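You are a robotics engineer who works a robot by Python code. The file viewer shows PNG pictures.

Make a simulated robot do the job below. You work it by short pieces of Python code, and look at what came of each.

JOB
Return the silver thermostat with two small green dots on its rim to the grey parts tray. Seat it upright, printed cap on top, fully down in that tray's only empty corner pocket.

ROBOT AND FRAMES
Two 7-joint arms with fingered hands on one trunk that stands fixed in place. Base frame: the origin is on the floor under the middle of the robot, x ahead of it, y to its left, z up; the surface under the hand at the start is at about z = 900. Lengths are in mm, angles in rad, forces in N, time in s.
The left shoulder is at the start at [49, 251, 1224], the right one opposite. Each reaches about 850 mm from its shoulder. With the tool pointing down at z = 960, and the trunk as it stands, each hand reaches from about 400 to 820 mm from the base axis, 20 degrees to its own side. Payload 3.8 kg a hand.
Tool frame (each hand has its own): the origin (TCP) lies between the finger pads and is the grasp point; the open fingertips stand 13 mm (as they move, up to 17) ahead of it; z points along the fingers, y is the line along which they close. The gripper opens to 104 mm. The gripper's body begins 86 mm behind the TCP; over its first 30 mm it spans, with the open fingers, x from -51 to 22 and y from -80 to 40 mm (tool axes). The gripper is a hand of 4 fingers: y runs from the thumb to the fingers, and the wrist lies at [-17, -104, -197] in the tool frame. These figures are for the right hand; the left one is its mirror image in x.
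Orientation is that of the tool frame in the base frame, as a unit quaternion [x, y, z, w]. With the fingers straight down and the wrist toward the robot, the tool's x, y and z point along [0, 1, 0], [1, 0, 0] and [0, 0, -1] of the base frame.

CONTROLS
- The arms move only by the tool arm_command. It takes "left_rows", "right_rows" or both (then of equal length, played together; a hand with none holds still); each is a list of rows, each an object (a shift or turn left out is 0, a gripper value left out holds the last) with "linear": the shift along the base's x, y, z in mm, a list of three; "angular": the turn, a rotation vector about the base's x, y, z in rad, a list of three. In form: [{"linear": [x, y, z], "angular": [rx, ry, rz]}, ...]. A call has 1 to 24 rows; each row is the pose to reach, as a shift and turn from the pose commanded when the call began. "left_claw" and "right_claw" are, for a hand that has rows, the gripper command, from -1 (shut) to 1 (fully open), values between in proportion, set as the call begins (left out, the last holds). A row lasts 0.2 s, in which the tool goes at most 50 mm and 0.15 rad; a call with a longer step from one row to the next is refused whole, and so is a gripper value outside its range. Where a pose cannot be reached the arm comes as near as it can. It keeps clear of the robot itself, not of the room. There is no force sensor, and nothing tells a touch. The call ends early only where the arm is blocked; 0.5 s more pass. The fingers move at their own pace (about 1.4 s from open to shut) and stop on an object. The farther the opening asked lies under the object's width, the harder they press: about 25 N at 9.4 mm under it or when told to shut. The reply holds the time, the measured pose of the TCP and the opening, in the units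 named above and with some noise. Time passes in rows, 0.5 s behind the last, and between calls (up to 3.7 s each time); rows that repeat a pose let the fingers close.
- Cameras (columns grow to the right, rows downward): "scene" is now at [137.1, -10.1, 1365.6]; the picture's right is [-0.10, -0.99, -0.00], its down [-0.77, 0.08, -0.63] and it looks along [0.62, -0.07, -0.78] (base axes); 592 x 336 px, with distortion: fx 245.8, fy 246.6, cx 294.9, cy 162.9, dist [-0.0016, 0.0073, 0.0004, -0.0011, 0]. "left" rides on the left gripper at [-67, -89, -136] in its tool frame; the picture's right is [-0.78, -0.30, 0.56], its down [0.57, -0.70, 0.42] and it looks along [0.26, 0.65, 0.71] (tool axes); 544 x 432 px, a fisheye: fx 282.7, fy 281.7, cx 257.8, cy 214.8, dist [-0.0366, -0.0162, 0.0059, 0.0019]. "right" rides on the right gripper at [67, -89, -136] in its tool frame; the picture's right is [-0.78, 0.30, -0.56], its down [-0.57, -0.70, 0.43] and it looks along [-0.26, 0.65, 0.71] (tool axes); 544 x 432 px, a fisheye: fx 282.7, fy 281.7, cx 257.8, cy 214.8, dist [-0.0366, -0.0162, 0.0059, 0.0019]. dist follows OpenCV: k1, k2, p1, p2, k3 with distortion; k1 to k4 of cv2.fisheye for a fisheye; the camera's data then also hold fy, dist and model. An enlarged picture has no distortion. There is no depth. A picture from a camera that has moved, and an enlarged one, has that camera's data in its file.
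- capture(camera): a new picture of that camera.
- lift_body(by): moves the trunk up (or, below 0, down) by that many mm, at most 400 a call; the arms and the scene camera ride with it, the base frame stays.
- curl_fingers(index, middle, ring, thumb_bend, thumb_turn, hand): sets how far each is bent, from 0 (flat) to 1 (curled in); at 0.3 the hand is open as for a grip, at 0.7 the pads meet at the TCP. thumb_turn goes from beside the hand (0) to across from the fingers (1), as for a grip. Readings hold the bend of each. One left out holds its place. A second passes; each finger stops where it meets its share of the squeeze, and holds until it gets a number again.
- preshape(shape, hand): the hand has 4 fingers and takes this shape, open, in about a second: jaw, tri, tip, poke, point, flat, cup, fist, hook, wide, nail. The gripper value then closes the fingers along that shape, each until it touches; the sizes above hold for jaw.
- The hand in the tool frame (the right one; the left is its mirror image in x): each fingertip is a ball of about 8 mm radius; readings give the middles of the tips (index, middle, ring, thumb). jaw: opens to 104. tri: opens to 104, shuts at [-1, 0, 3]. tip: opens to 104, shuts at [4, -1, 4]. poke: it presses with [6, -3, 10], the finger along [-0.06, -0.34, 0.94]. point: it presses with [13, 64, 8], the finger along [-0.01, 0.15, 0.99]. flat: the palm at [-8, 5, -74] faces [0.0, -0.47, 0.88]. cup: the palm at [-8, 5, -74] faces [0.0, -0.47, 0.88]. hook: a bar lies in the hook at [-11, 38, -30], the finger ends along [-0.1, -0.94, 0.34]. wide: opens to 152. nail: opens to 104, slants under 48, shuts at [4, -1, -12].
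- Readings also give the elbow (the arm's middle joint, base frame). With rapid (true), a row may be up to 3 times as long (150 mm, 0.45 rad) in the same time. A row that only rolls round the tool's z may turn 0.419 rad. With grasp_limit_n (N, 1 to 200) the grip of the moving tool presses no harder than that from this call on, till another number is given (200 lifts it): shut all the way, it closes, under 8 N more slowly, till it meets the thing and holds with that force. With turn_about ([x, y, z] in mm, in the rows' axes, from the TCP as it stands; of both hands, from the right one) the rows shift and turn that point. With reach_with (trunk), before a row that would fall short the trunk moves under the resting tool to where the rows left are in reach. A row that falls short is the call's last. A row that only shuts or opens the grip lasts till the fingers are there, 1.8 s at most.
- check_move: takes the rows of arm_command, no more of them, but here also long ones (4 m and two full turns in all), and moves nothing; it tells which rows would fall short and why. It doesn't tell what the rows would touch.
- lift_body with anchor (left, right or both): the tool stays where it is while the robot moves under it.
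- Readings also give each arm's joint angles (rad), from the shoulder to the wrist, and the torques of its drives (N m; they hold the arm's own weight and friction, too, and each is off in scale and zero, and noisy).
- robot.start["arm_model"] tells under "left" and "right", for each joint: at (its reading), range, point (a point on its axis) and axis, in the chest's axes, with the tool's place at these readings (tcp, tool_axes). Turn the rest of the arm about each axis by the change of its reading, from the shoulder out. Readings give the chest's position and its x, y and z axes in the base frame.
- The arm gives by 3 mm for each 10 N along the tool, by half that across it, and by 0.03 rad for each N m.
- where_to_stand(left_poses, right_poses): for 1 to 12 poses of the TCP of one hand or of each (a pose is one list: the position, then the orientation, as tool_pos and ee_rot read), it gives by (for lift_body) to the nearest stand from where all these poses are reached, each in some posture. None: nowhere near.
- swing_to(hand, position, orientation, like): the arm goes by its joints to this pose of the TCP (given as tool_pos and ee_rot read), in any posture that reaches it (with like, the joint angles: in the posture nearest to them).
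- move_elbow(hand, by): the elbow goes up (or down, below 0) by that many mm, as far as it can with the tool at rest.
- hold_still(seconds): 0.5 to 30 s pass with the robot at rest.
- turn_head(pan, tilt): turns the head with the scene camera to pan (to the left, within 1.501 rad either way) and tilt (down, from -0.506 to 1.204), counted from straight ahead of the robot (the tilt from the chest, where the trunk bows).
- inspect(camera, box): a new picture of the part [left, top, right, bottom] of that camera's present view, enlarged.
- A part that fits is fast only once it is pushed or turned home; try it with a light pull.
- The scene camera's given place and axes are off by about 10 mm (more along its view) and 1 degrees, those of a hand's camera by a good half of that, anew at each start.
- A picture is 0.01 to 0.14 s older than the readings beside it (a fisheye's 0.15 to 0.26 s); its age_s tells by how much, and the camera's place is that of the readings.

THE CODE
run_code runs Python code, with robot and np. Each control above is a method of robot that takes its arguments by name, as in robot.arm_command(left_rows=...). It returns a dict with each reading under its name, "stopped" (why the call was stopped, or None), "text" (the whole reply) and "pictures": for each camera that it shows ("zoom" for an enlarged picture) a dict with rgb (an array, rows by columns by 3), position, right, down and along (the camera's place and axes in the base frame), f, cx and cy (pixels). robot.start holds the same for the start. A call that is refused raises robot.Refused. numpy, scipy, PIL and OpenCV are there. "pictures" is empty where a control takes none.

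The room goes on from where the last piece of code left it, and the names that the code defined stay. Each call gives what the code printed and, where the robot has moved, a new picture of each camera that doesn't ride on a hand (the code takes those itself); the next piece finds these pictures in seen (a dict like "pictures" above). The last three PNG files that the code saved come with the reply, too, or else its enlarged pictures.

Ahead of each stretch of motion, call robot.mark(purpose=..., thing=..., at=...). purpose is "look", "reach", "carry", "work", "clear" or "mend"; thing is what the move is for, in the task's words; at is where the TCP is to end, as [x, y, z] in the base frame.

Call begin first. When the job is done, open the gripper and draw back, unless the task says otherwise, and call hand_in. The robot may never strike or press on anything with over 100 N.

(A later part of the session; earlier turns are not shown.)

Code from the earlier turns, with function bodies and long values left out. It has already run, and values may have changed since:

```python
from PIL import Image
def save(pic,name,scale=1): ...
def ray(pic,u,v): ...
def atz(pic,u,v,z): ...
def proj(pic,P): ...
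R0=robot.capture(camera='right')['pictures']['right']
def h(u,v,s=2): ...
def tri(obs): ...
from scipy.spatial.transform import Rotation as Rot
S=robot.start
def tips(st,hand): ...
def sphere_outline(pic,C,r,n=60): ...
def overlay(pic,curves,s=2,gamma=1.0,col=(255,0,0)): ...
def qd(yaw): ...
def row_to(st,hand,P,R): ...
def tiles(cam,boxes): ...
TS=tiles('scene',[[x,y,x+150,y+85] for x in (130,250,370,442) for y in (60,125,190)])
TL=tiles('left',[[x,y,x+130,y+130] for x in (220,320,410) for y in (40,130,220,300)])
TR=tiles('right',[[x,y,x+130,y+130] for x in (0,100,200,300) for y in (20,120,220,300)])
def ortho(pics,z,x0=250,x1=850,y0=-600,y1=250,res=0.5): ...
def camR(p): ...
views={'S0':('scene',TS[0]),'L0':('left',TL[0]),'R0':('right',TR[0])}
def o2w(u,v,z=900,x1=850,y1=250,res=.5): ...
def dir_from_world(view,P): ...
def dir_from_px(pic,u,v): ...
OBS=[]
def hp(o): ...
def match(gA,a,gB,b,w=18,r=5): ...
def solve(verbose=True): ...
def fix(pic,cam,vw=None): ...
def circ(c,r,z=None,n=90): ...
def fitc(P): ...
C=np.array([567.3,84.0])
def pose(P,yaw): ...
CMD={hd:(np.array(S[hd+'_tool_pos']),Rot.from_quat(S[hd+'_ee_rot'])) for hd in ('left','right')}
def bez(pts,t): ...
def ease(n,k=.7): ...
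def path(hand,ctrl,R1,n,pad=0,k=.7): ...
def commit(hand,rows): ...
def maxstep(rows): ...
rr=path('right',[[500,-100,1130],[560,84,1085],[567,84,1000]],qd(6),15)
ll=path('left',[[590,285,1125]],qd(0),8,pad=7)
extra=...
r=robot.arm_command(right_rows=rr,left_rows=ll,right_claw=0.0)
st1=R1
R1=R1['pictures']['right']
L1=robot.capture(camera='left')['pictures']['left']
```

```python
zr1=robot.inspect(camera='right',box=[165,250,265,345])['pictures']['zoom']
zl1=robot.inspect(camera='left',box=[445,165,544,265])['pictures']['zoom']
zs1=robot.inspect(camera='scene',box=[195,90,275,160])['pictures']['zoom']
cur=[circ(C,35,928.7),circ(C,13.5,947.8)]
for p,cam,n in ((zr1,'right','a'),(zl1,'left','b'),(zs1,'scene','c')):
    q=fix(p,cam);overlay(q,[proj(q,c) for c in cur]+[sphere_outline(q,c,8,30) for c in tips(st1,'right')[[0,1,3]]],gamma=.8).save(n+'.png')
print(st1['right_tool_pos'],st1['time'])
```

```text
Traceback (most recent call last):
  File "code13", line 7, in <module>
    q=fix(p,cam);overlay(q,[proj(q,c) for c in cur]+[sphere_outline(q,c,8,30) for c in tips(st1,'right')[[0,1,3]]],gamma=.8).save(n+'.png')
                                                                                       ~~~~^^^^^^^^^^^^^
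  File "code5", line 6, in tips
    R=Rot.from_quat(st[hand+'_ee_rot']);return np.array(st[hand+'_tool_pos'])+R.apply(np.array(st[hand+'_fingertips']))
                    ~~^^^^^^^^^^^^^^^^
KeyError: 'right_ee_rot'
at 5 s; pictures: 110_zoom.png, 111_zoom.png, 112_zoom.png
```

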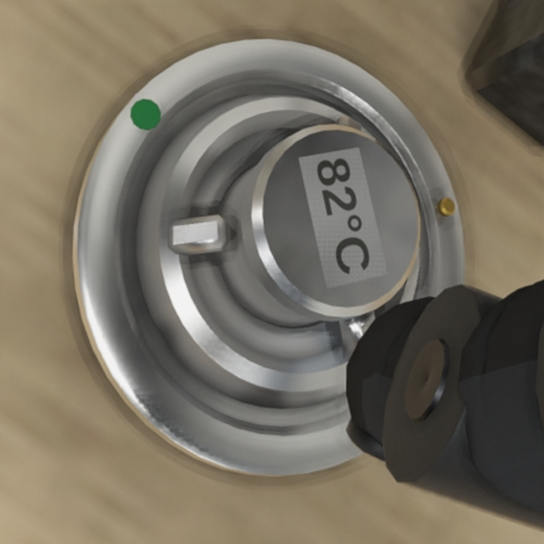

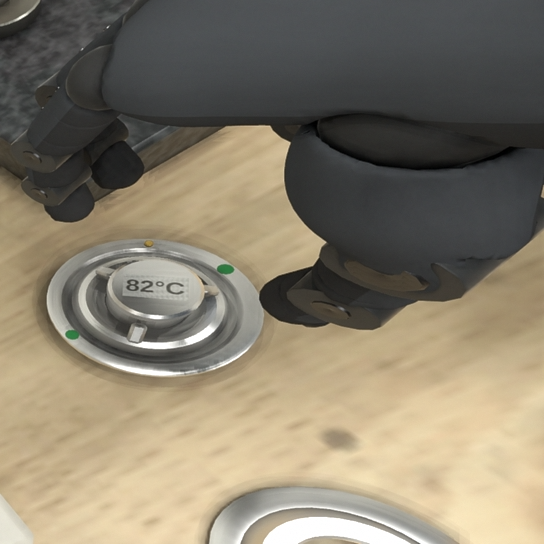

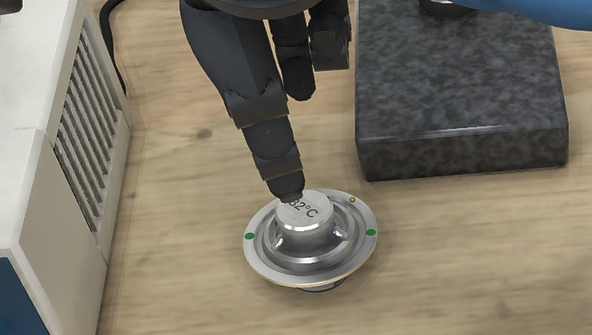

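```python
print(st1.keys(), st1['text'])
st1=r
print(zr1['position'],R1['position'],zr1['age_s'])
Rt=Rot.from_quat(r['right_ee_rot']);print('tcp from cam',zr1['position']-Rt.apply([67,-89,-136]), 'start', R0['position']-Rot.from_quat(S['right_ee_rot']).apply([67,-89,-136])-S['right_tool_pos'])
views['R1']=('right',zr1);views['L1']=('left',zl1)
for k,x in (('gL',(145.5,114)),('pin',(446.5,207)),('deg',(354.5,223.5))): OBS.append((k,'R1',dir_from_px(zr1,*x),.25))
for k,x in (('gL',(72,334.5)),('gR',(225.5,269)),('pin',(149,243.5)),('deg',(161,285)),('k2',(339,439))): OBS.append((k,'L1',dir_from_px(zl1,*x),.35))
TR1=tiles('right',[[x,y,x+130,y+130] for x in (40,140,240,340) for y in (120,220,300)])
TL1=tiles('left',[[x,y,x+130,y+130] for x in (320,414) for y in (40,130,220,300)])
X,PT,POSE=solve(False)
def add_table(vw,T,cam,step=60,thr=.8):
    # dense wood matches against the first scene view
    z=X[18];A=hp(ortho([fix(p,'scene','S0') for p in TS],z));Fx=[fix(p,cam,vw) for p in T];ob=ortho(Fx,z);B=hp(ob);n=0
    cS,RS=POSE['S0'];cV,RV=POSE[vw]
    for v in range(40,1160,step):
        for u in range(40,1660,step):
            if ob[v-30:v+30,u-30:u+30].min()<70 or (ob[v-30:v+30,u-30:u+30,0].astype(int)-ob[v-30:v+30,u-30:u+30,2]).min()<10: continue
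            y,s=match(A,(u,v),B,(u,v),w=24,r=5)
            if s>thr:
                nm='k_%d_%d'%(u,v)
                if not any(o[0]==nm for o in OBS):
                    d=RS.T@(o2w(u,v,z)-cS);OBS.append((nm,'S0',d/np.linalg.norm(d),.5))
                d=RV.T@(o2w(*y,z)-cV);OBS.append((nm,vw,d/np.linalg.norm(d),.5));n+=1
    return n
print([add_table(*a) for a in (('R1',TR1,'right'),('L1',TL1,'left'),('R0',TR,'right'),('L0',TL,'left'))])
X,PT,POSE=solve()
C=(PT['gL']+PT['gR'])/2;print(C)
cur=[circ(C,35),circ(C,13.5,PT['deg'][2])]
for p,cam,vw,n in ((zr1,'right','R1','a'),(zl1,'left','L1','b'),(zs1,'scene',None,'c')):
    q=fix(p,cam,vw);overlay(q,[proj(q,c) for c in cur]+[sphere_outline(q,c,8,30) for c in tips(st1,'right')[[0,1,3]]],gamma=.8).save(n+'.png')
```

```text
dict_keys(['stopped', 'text', 'taken', 'pictures']) taken
[ 471.   143.4 1139.6] [ 471.   143.4 1139.6] 0.231
tcp from cam [ 566.08555304   85.45734778 1003.55814374] start [0.88917675 0.15203561 1.        ]
[119, 44, 105, 94]
cost 56.40251912734007 table 901.6 1.3
scene [ -0.1   9.  -17.4  -2.7   9.2  12.2] [1.1 0.9 1.5 1.6 1.8 1.9]
left [ 7.4  1.6 -1.5 -2.9 -3.3 -6.3] [1.  1.1 1.4 1.5 1.6 1.6]
right [-1.6 -0.7  1.7  4.1  2.2 -1.1] [0.8 0.8 1.6 1.5 1.3 1.5]
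gL [568.3 115.  929.5] [1.4 0.9 1.3]
gR [563.3  51.8 929.4] [1.4 0.9 1.3]
pin [588.2  61.3 930.4] [1.4 0.9 1.3]
deg [565.9  81.2 948.6] [1.4 0.9 1.2]
p1 [ 387.4 -156.4  935.6] [1.3 0.9 1.3]
p2 [ 364.5 -244.8  935.6] [1.3 1.  1.3]
p3 [ 346.8 -334.4  935.5] [1.3 1.  1.3]
p4 [ 306.5 -178.3  935.6] [1.3 1.  1.3]
obs res [0.3 0.3 0.1 0.3 0.5 0.6 0.4 0.7 1.3 0.2 0.1 0.  0.  0.1 0.1 0.2 0.2 0.6
 0.6 0.3 0.3 0.1 1.2 0.2 1.3 0.1 0.3 0.2 0.1 0.1 0.1 0.1 0.4 0.3 0.1 0.1
 0.2 0.4 0.3 0.5 0.4 0.7 0.4 0.4 0.6 1.6 0.3 0.1 0.2 0.2 0.4 0.3 0.6 2.1
 1.1 0.2 0.3 0.1 0.2 0.6 1.3 0.3 0.8 0.2 0.4 0.2 0.2 0.6 0.3 0.3 0.2 0.2
 0.3 0.5 0.5 0.1 0.1 0.3 0.1 0.4 0.5 0.1 0.1 0.1 0.  0.3 0.4 0.4 0.6 0.5
 0.2 0.1 0.1 0.2 0.  0.3 0.3 0.4 0.1 0.8 0.2 0.2 0.6 0.2 0.2 0.8 0.3 0.2
 0.3 0.2 0.1 0.2 0.4 0.5 0.6 0.4 0.3 0.  0.1 0.2 0.2 0.1 0.3 0.2 0.2 0.1
 0.1 0.1 0.4 0.  0.1 0.1 0.1 0.2 0.2 0.2 0.2 0.2 0.2 0.3 0.1 0.1 0.1 0.1
 0.1 0.1 0.2 0.3 0.3 0.  0.2 0.2 0.2 0.2 0.2 0.1 0.2 0.1 0.3 0.1 0.1 0.1
 0.2 0.1 0.1 0.3 0.4 0.  0.  0.2 0.1 0.2 0.3 0.2 0.3 0.3 0.1 0.5 0.5 0.2
 0.1 0.4 0.3 0.2 0.  0.  0.1 0.2 0.3 0.3 0.3 0.1 0.2 0.4 0.8 0.  0.1 0.2
 0.1 0.1 0.3 0.2 0.1 0.1 0.3 0.1 0.1 0.3 0.1 0.1 0.1 0.2 0.2 0.1 0.5 0.1
 0.4 0.4 0.1 0.2 0.1 0.3 0.3 0.1 0.3 0.2 0.3 0.2 0.1 0.1 0.2 0.1 0.  0.1
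 0.2 0.1 0.1 0.3 0.1 0.2 0.1 0.2 0.1 0.3 0.1 0.1 0.1 0.1 0.1 0.1 0.2 0.1
 0.1 0.1 0.1 0.1 0.2 0.2 0.4 0.8 0.3 0.3 0.4 0.1 0.2 0.2 0.4 0.  0.  0.1
 0.1 0.1 0.1 0.2 0.2 0.4 0.2 0.2 0.2 0.1 0.1 0.1 0.2 0.2 0.3 0.1 0.1 0.2
 0.2 0.2 0.3 0.2 0.6 0.5 0.6 0.1 0.7 0.8 0.9 1.2 0.7 0.6 0.4 0.4 0.2 2.
 0.5 0.4 0.4 0.3 1.8 0.2 0.4 0.6 0.4 2.  0.3 0.3 0.3 0.2 0.8 0.3 0.1 0.7
 0.6 0.2 0.1 0.2 0.6 1.  1.1 0.2 0.2 0.2 0.5 2.1 0.3 0.6 0.3 0.2 0.4 0.3
 1.4 0.2 0.1 0.7 0.3 0.3 0.2 0.2 0.5 0.2 0.1 0.2 0.1 0.1 0.7 0.1 0.3 0.2
 0.1 0.2 0.1 0.3 0.2 0.5 0.4 0.3 0.1 0.2 0.6 0.9 0.5 0.1 0.3 0.1 0.1 0.1
 0.2 0.6 0.4 0.2 0.1 0.1 0.2 0.3 0.3 0.1 0.  0.9 0.1 0.1 0.1 0.4 0.3 0.1
 0.1 0.1 0.2 0.6 0.2 0.2 0.2 0.2 0.3 0.2 0.3 0.2 0.1 0.1 0.1 0.1 0.1 0.1
 0.3 0.2 0.2 0.1 0.9 0.1 0.3 0.6 0.3 0.2 0.1 0.1 0.1 0.7 0.2 0.1 0.  0.
 0.1 0.  0.2 0.1 0.2 0.3 0.2 0.1 0.2 0.  0.  0.2 1.  0.2 0.2 0.1 0.2 0.1
 0.2 0.1 0.5 0.2 0.1 0.1 0.6 0.  0.3 0.1 0.1 0.2 0.1 0.9 0.5 0.4 0.3 0.1
 0.1 0.1 0.1 0.1 0.1 0.  0.  0.1 0.  0.2 0.2 0.1 0.1 0.2 0.2 0.6 0.5 0.4
 0.5 0.8 0.1 0.5 0.  0.1 0.1 0.3 0.2 0.3 0.3 0.4 0.2 0.3 0.  0.  0.2 0.2
 0.5 0.5 0.5 0.3 0.1 0.1 0.1 0.1 0.3 0.1 0.1 0.4 0.3 0.2 0.2 0.1 0.2 0.2
 0.5 0.4 0.2 0.3 0.1 0.3 0.1 0.3 0.1 0.3 0.1 0.1 0.  0.  0.6 0.7 0.3 0.1
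 0.6 0.2 0.2 0.1 0.3 0.1 0.4 0.1 0.1 0.2 0.2 0.1 0.  0.7 0.2 1.  0.  0.1
 0.1 0.1 0.4 0.5 0.1 0.7 0.2 0.2 0.1 0.1 0.1 0.1 0.2 0.1 0.8 0.4 0.3 0.2
 0.7 0.1 0.1 0.2 0.4 0.3 0.3 0.3 0.2 0.1 0.  0.3 0.4 0.4 0.7 1.2 0.6 0.6
 0.5 0.6 0.6 0.4 1.3]
[565.81799595  83.3716402  929.45831284]
at 5 s; pictures: a.png, b.png, c.png
```

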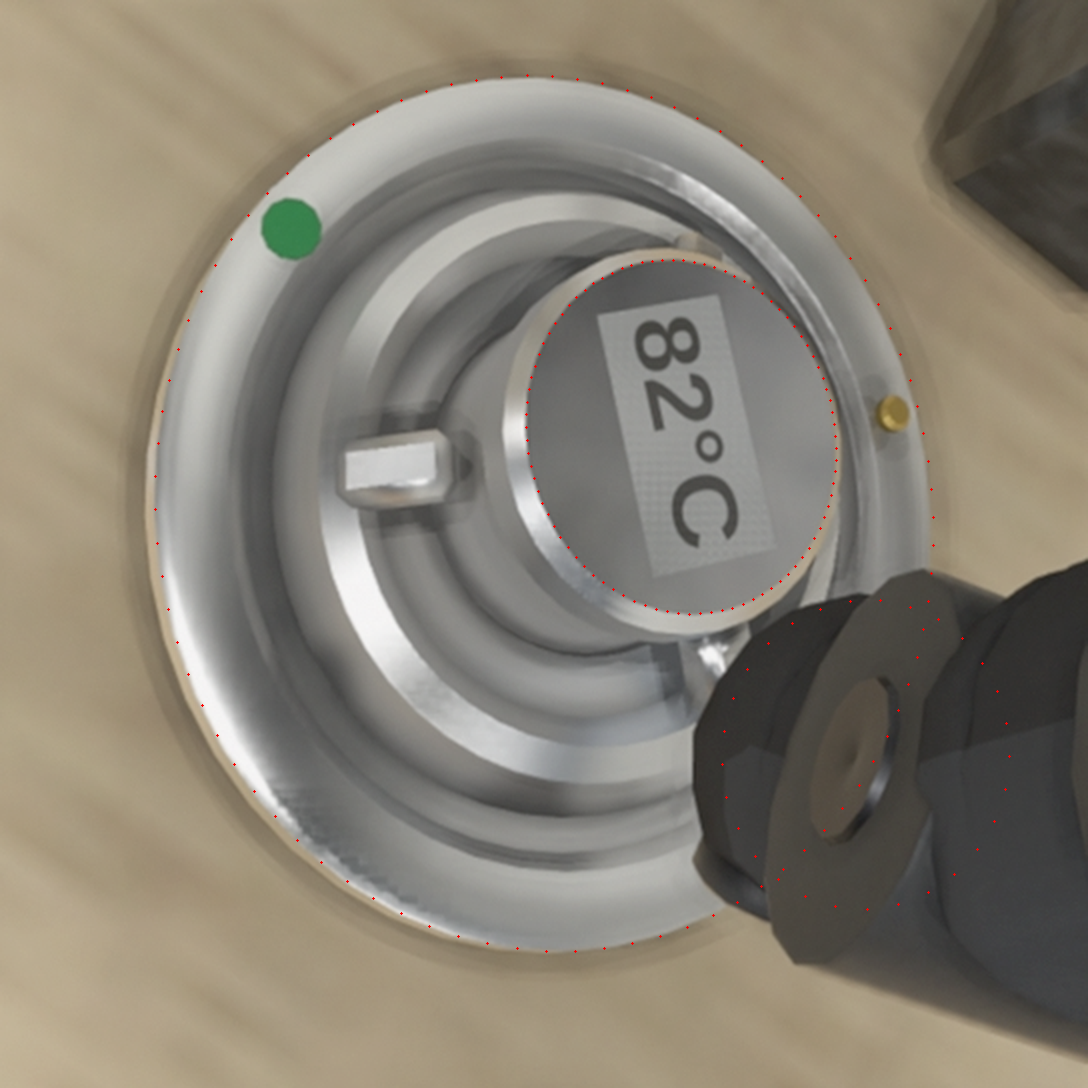

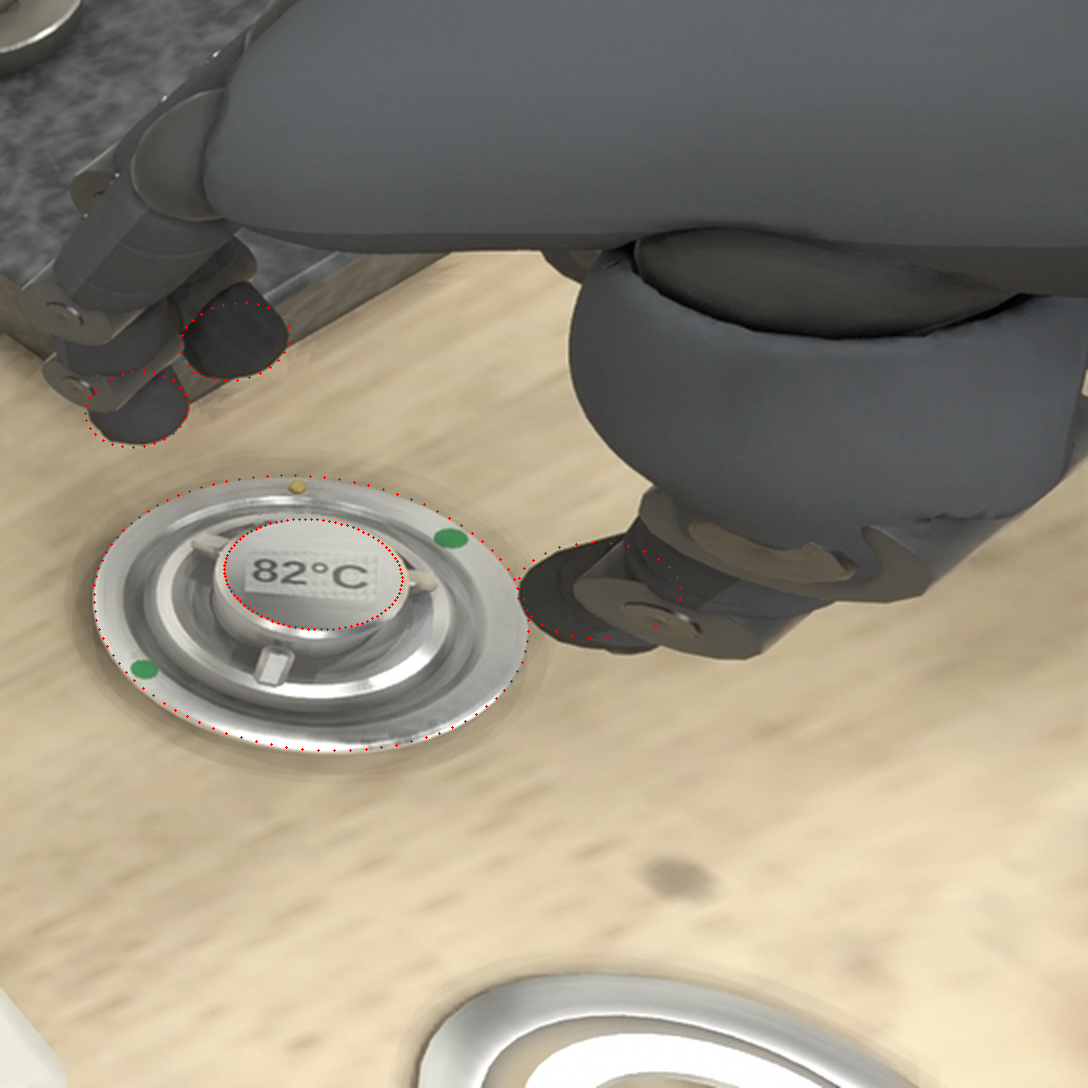

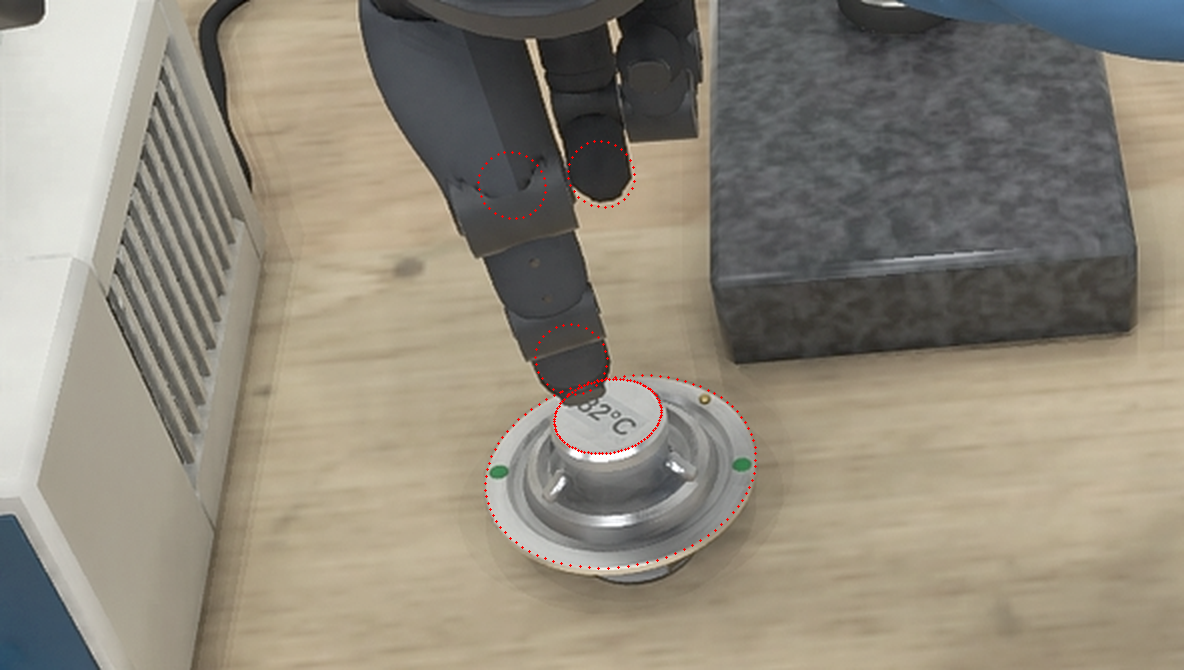

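```python
robot.mark(purpose='reach',thing='silver thermostat with two green dots',at=[565.4,83.7,947.8])
d=np.array([565.4,83.7,947.8])-np.array([565.8,85.0,1002.5])
rr=path('right',[CMD['right'][0]+d],CMD['right'][1],6,k=.9)
r=robot.arm_command(right_rows=rr);commit('right',rr)
def brief(r): print({k:r[k] for k in ('stopped','time','right_tool_pos','right_ee_rot','right_gripper_width','right_fingertips','right_bend','right_joint torques')})
brief(r)
def look3(r,cur,boxes):
    out=[]
    for (cam,b),n in zip(boxes,'abc'):
        q=fix(robot.inspect(camera=cam,box=b)['pictures']['zoom'],cam);out.append(q)
        overlay(q,[proj(q,c) for c in cur]+[sphere_outline(q,c,8,24) for c in tips(r,'right')[[0,1,3]]],gamma=.8).save(n+'.png')
    return out
BX=[('right',[190,200,320,350]),('left',[445,185,535,275]),('scene',[205,110,270,160])]
Z2=look3(r,cur,BX)
```

```text
{'stopped': None, 'time': 6.7, 'right_tool_pos': [565.6, 83.3, 947.3], 'right_ee_rot': [0.67, 0.742, -0.003, 0.0], 'right_gripper_width': 52.1, 'right_fingertips': [[10.4, 33.1, 4.2], [-11.4, 33.0, 4.5], [-29.1, -7.3, -53.7], [0.1, -34.3, 3.1]], 'right_bend': [0.5, 0.5, 0.95, 0.52, 1.0], 'right_joint torques': [15.36, -1.44, 4.35, 2.43, -0.97, 0.16, 0.03]}
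at 7 s; pictures: scene, a.png, b.png, c.png
```

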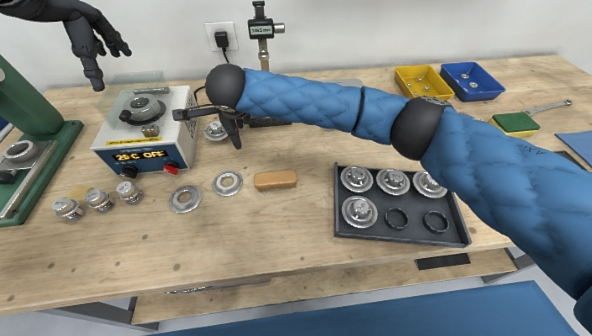

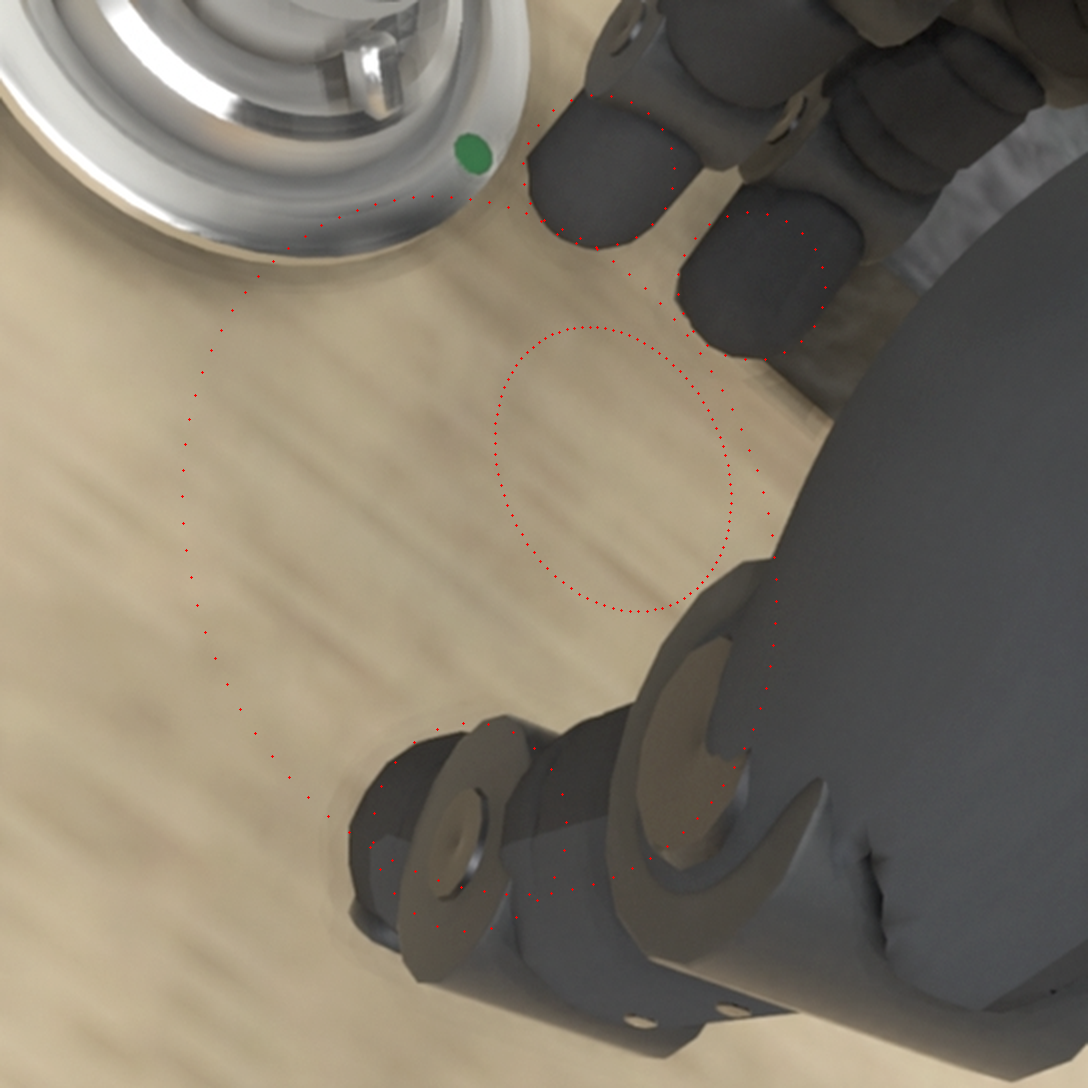

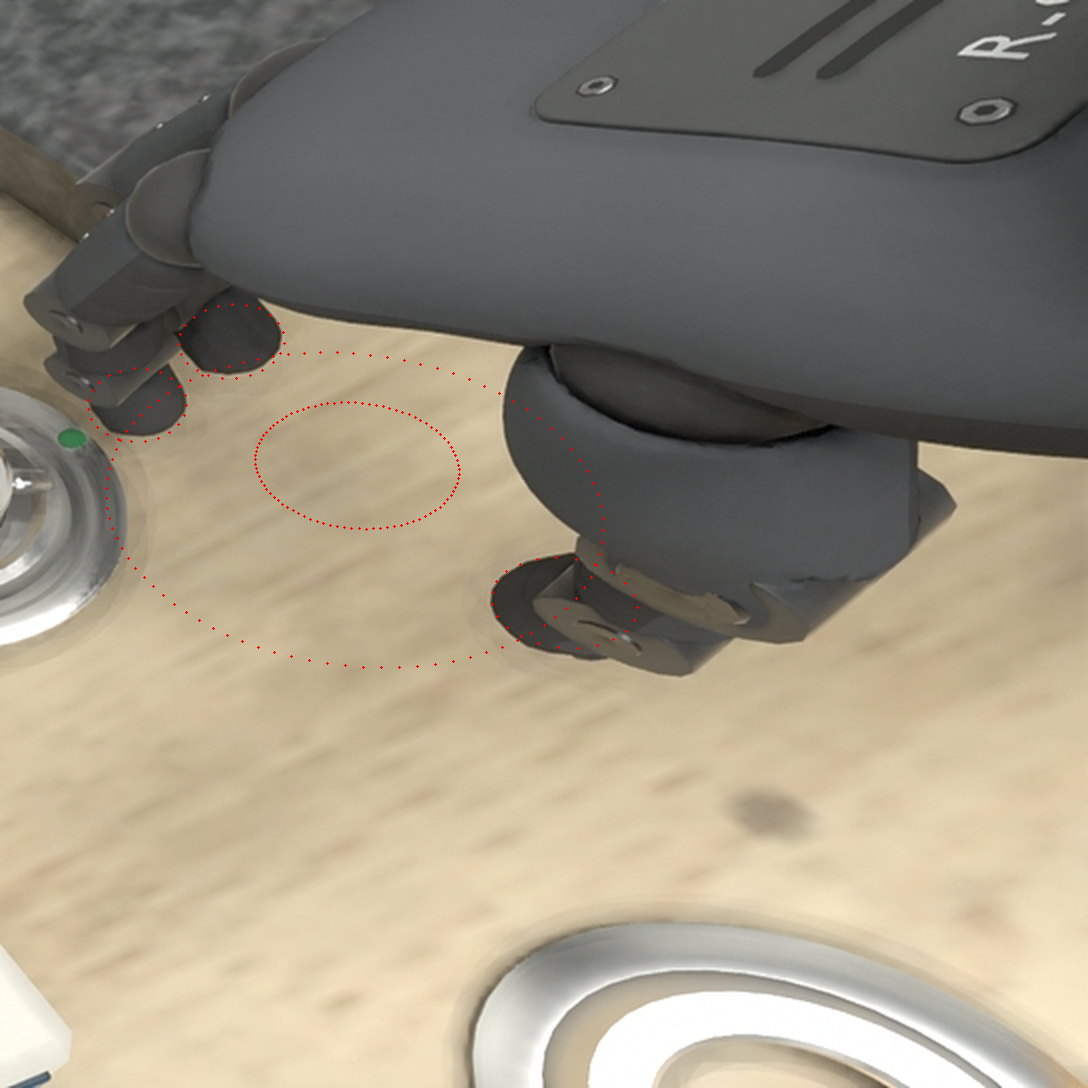

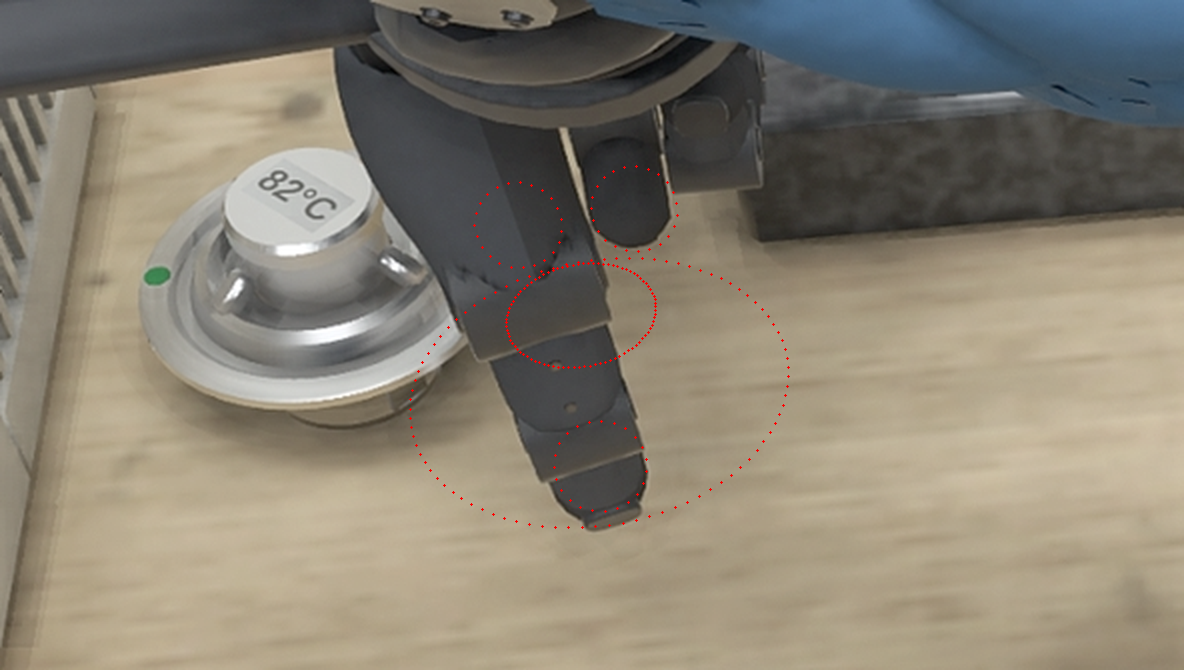

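```python
st2=r
zr2=robot.inspect(camera='right',box=[135,130,265,260])['pictures']['zoom']
zl2=robot.inspect(camera='left',box=[400,180,480,260])['pictures']['zoom']
zs2=robot.inspect(camera='scene',box=[185,105,250,155])['pictures']['zoom']
save(zr2,'a.png',2);save(zl2,'b.png',2);save(zs2,'c.png',2)
```

```text
at 7 s; pictures: a.png, b.png, c.png
```

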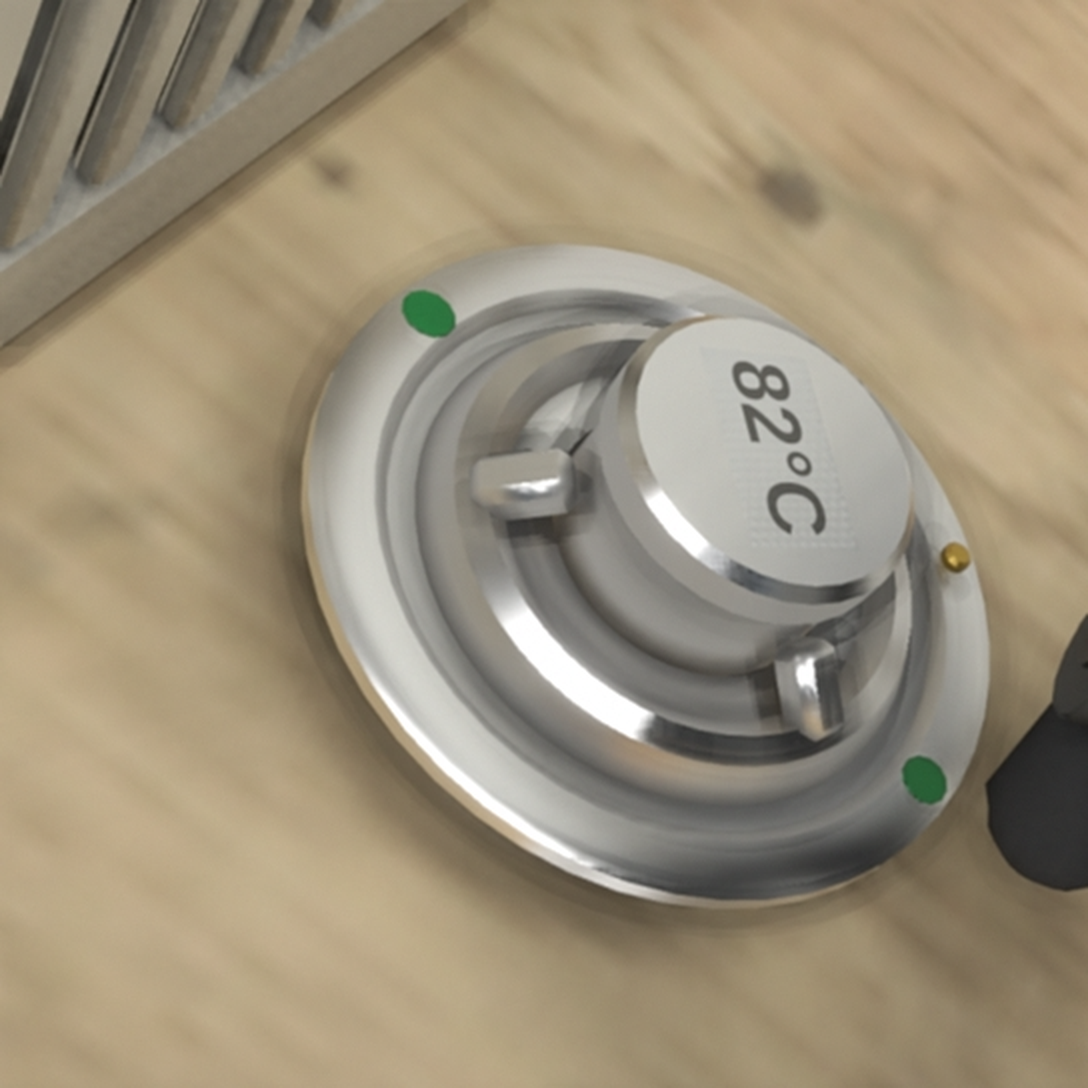

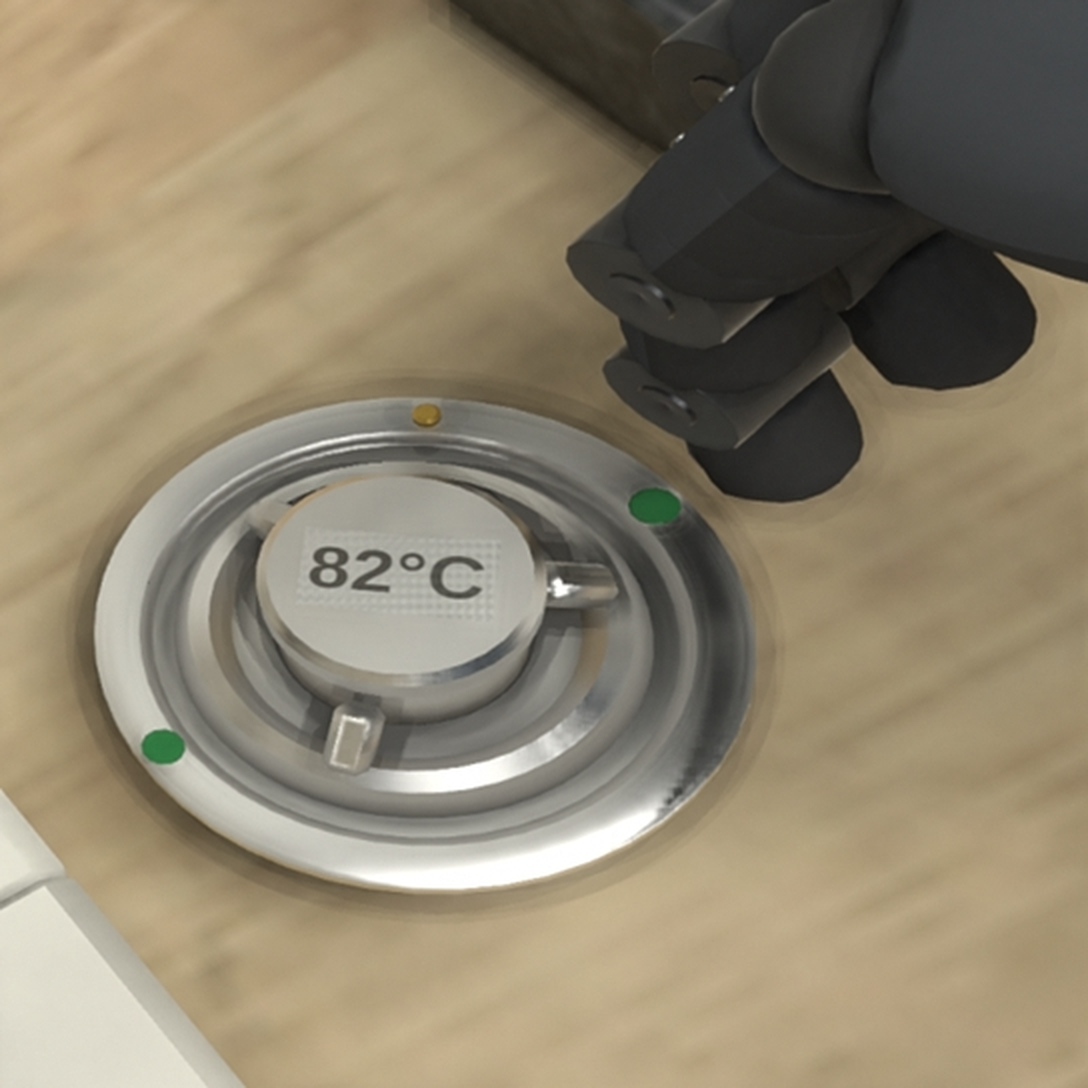

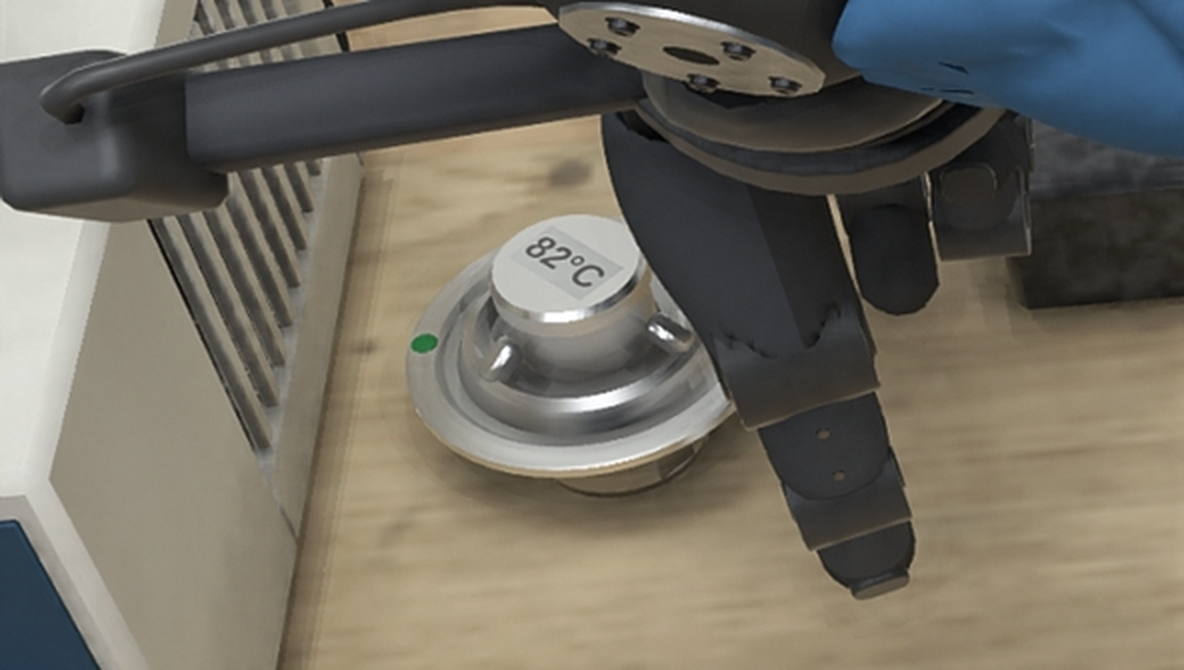

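```python
Zr2,Zl2,Zs2=fix(zr2,'right'),fix(zl2,'left'),fix(zs2,'scene')
f2={'gL':[(429,313),(163,746),(424,343)],'gR':[(924,780),(654,506),None],'pin':[(956,557),(426,414),None],'deg':[(799,463),(413,562),(575,262)]}
P2={}
for k,v in f2.items():
    obs=[(p,h(*x)) for p,x in zip((Zr2,Zl2,Zs2),v) if x];P2[k]=tri(obs)[0]
    print(k,tri(obs),'shift',(P2[k]-PT[k]).round(1),[atz(p,*x,PT[k][2]).round(1) for p,x in obs])
print('knot',atz(Zr2,*h(790,195),X[18]),PT['k1'])
R1f,L1f=fix(R1,'right','R1'),fix(L1,'left','L1')
for nm,a,b in (('far top',(452,166),(686,350)),('near top',(100,455),(803,521)),('mid top',(268,292),(803,521)),('lid far',(437,22),(650,385))):
    print(nm,tri([(R1f,h(*a)),(L1f,h(*b))]))
print('near bottom',atz(R1f,*h(112,542),905))
sc=fix(seen['scene'],'scene')
a=ortho([sc],935,res=1);b=ortho([fix(S['pictures']['scene'],'scene','S0')],935,res=1)
Image.fromarray(np.vstack([a,b])).save('a.png')
cur=[circ((P2['gL']+P2['gR'])/2,35),circ((P2['gL']+P2['gR'])/2,13.5,948.6)]
overlay(Zr2,[proj(Zr2,c) for c in cur]).save('b.png')
```

```text
gL (array([606.5, 169.2, 927.9]), [1.4, 0.5, 1.0]) shift [38.2 54.2 -1.6] [array([603.2, 168.9, 929.5]), array([606.4, 169.3, 929.5]), array([606.3, 168.9, 929.5])]
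gR (array([604.2, 104.7, 923.9]), [0.4, 0.4]) shift [40.9 52.9 -5.5] [array([599.3, 106.5, 929.4]), array([602.5, 106.1, 929.4])]
pin (array([629.3, 114.9, 925.3]), [0.5, 0.5]) shift [41.1 53.6 -5.1] [array([623.8, 116.3, 930.4]), array([627.4, 116. , 930.4])]
deg (array([604.5, 135.4, 947.2]), [1.3, 0.6, 0.9]) shift [38.6 54.2 -1.4] [array([601.3, 135.5, 948.6]), array([604.5, 135.4, 948.6]), array([604.2, 135.5, 948.6])]
knot [681.96728195 155.03272922 901.5879873 ] [686.00783246 154.24787767 901.58717313]
far top (array([ 695.5,  197.2, 1006. ]), [0.5, 0.5])
near top (array([ 530.6,  193.7, 1033.1]), [35.1, 35.1])
mid top (array([577.5, 198.1, 999.5]), [0.0, 0.0])
lid far (array([ 635.4,  220.1, 1078.9]), [2.6, 2.6])
near bottom [501.17938727 199.67678505 905.        ]
at 7 s; pictures: a.png, b.png
```

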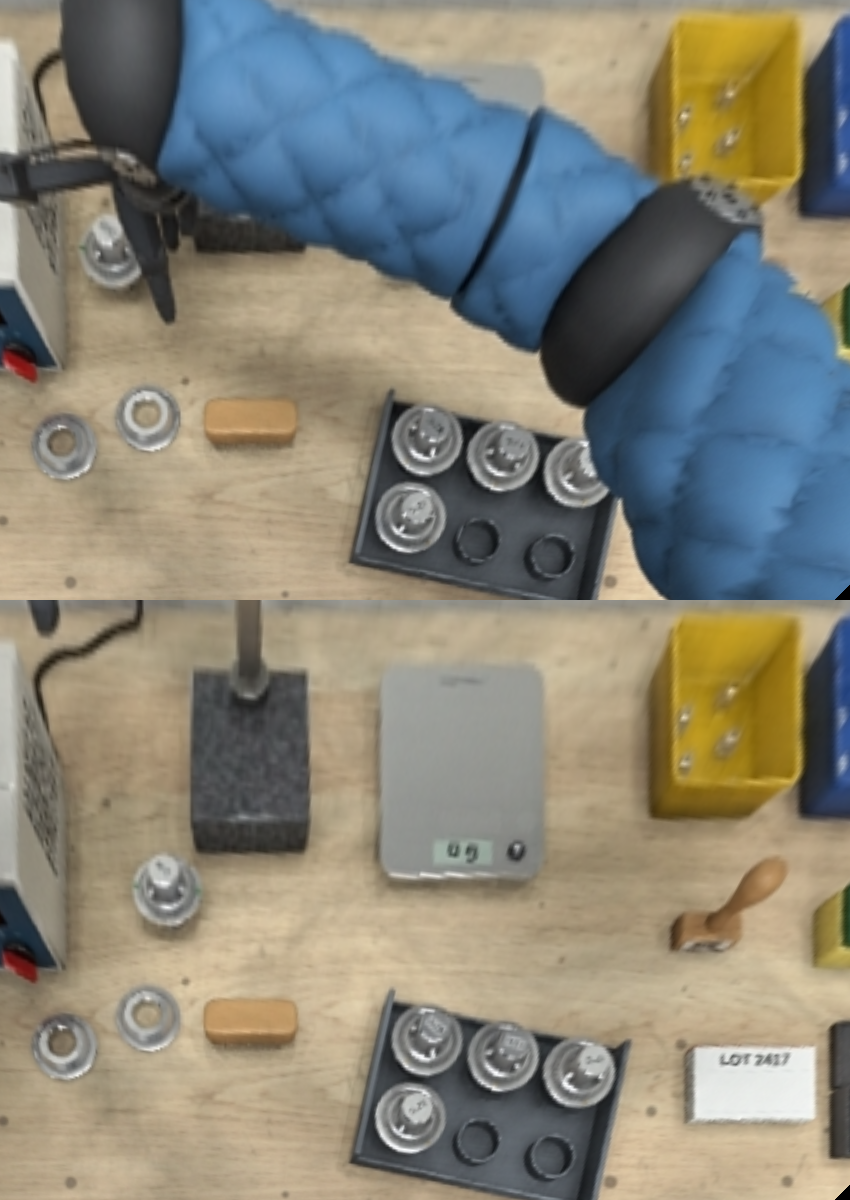

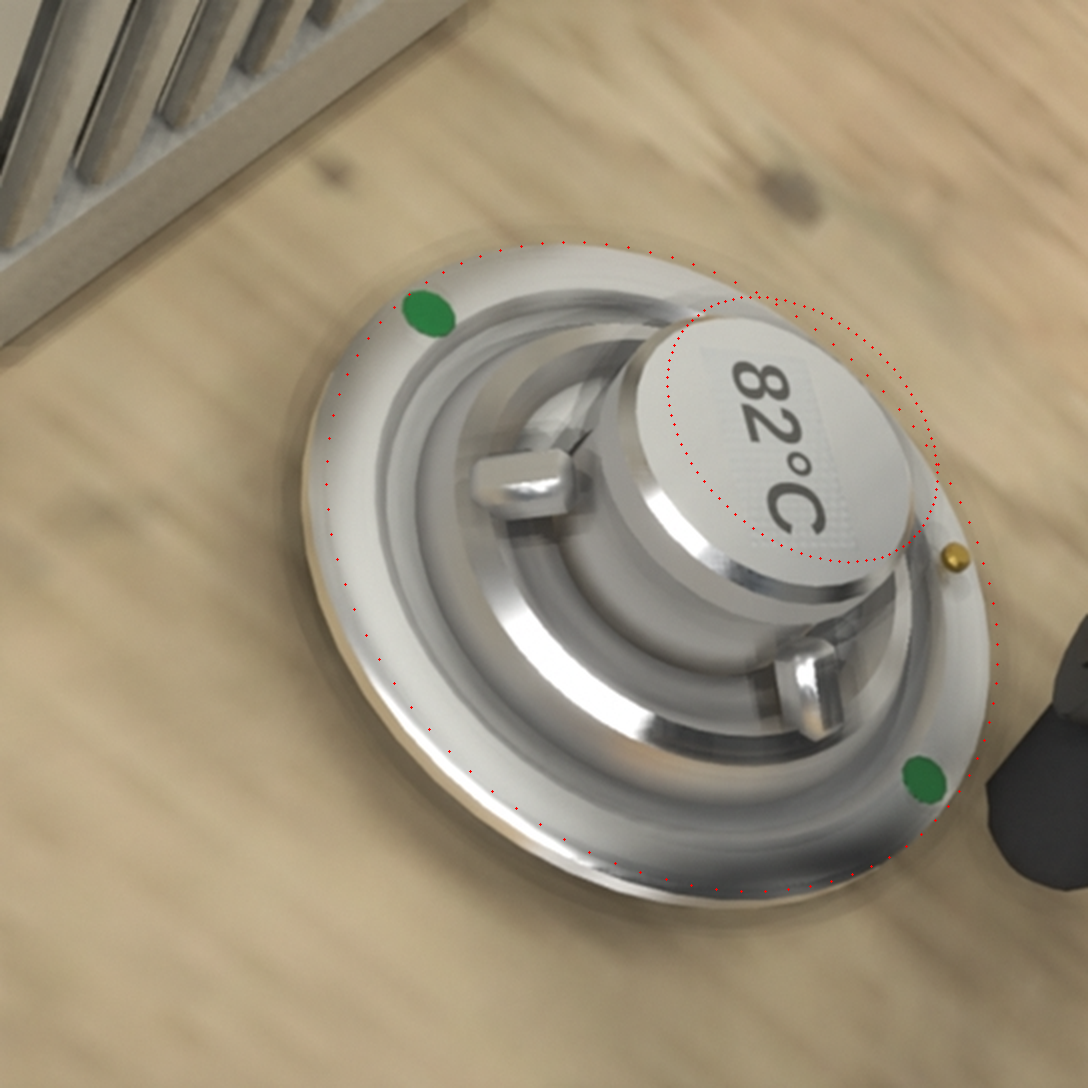

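```python
C2=np.array([604.2,137.5,929.45])
off=CMD['right'][0]-np.array([565.4,83.5,947.5]);print('cmd offset',off)
G=np.array([603.8,137.7,947.6])
rr=path('right',[CMD['right'][0]+[0,0,50],G+off+[0,0,60],G+off],CMD['right'][1],10,k=.8)
print(maxstep(rr),[q['linear'] for q in rr])
ck=robot.check_move(right_rows=rr)['text'];print(ck)
if ck.startswith('every row'):
    robot.mark(purpose='mend',thing='silver thermostat with two green dots',at=G.tolist())
    r=robot.arm_command(right_rows=rr);commit('right',rr);brief(r)
    cur=[circ(C2,35),circ(C2,13.5,948.6)]
    Z3=look3(r,cur,[('right',[190,200,320,350]),('left',[405,175,495,265]),('scene',[185,100,250,150])])
```

```text
cmd offset [ 1.2 -0.8 -2.2]
16.8 [[0.12, 0.16, 4.68], [1.05, 1.48, 13.62], [4.11, 5.8, 25.28], [10.46, 14.77, 36.16], [19.71, 27.82, 41.35], [29.09, 41.06, 37.19], [35.12, 49.57, 25.85], [37.63, 53.11, 13.8], [38.32, 54.08, 4.79], [38.4, 54.2, 0.1]]
every row is in reach
right fingertips at the last pose, as now bent (base frame): [[637.0, 152.0, 943.0], [638.0, 131.0, 943.0], [600.0, 108.0, 1001.0], [570.0, 135.0, 944.0]]
{'stopped': None, 'time': 9.2, 'right_tool_pos': [604.9, 137.8, 947.1], 'right_ee_rot': [0.67, 0.742, -0.002, 0.001], 'right_gripper_width': 52.1, 'right_fingertips': [[10.4, 33.1, 4.2], [-11.4, 33.0, 4.5], [-29.1, -7.3, -53.7], [0.1, -34.3, 3.1]], 'right_bend': [0.5, 0.5, 0.95, 0.52, 1.0], 'right_joint torques': [15.63, -1.16, 3.14, 0.97, -0.92, 0.25, 0.05]}
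at 9 s; pictures: scene, a.png, b.png, c.png
```

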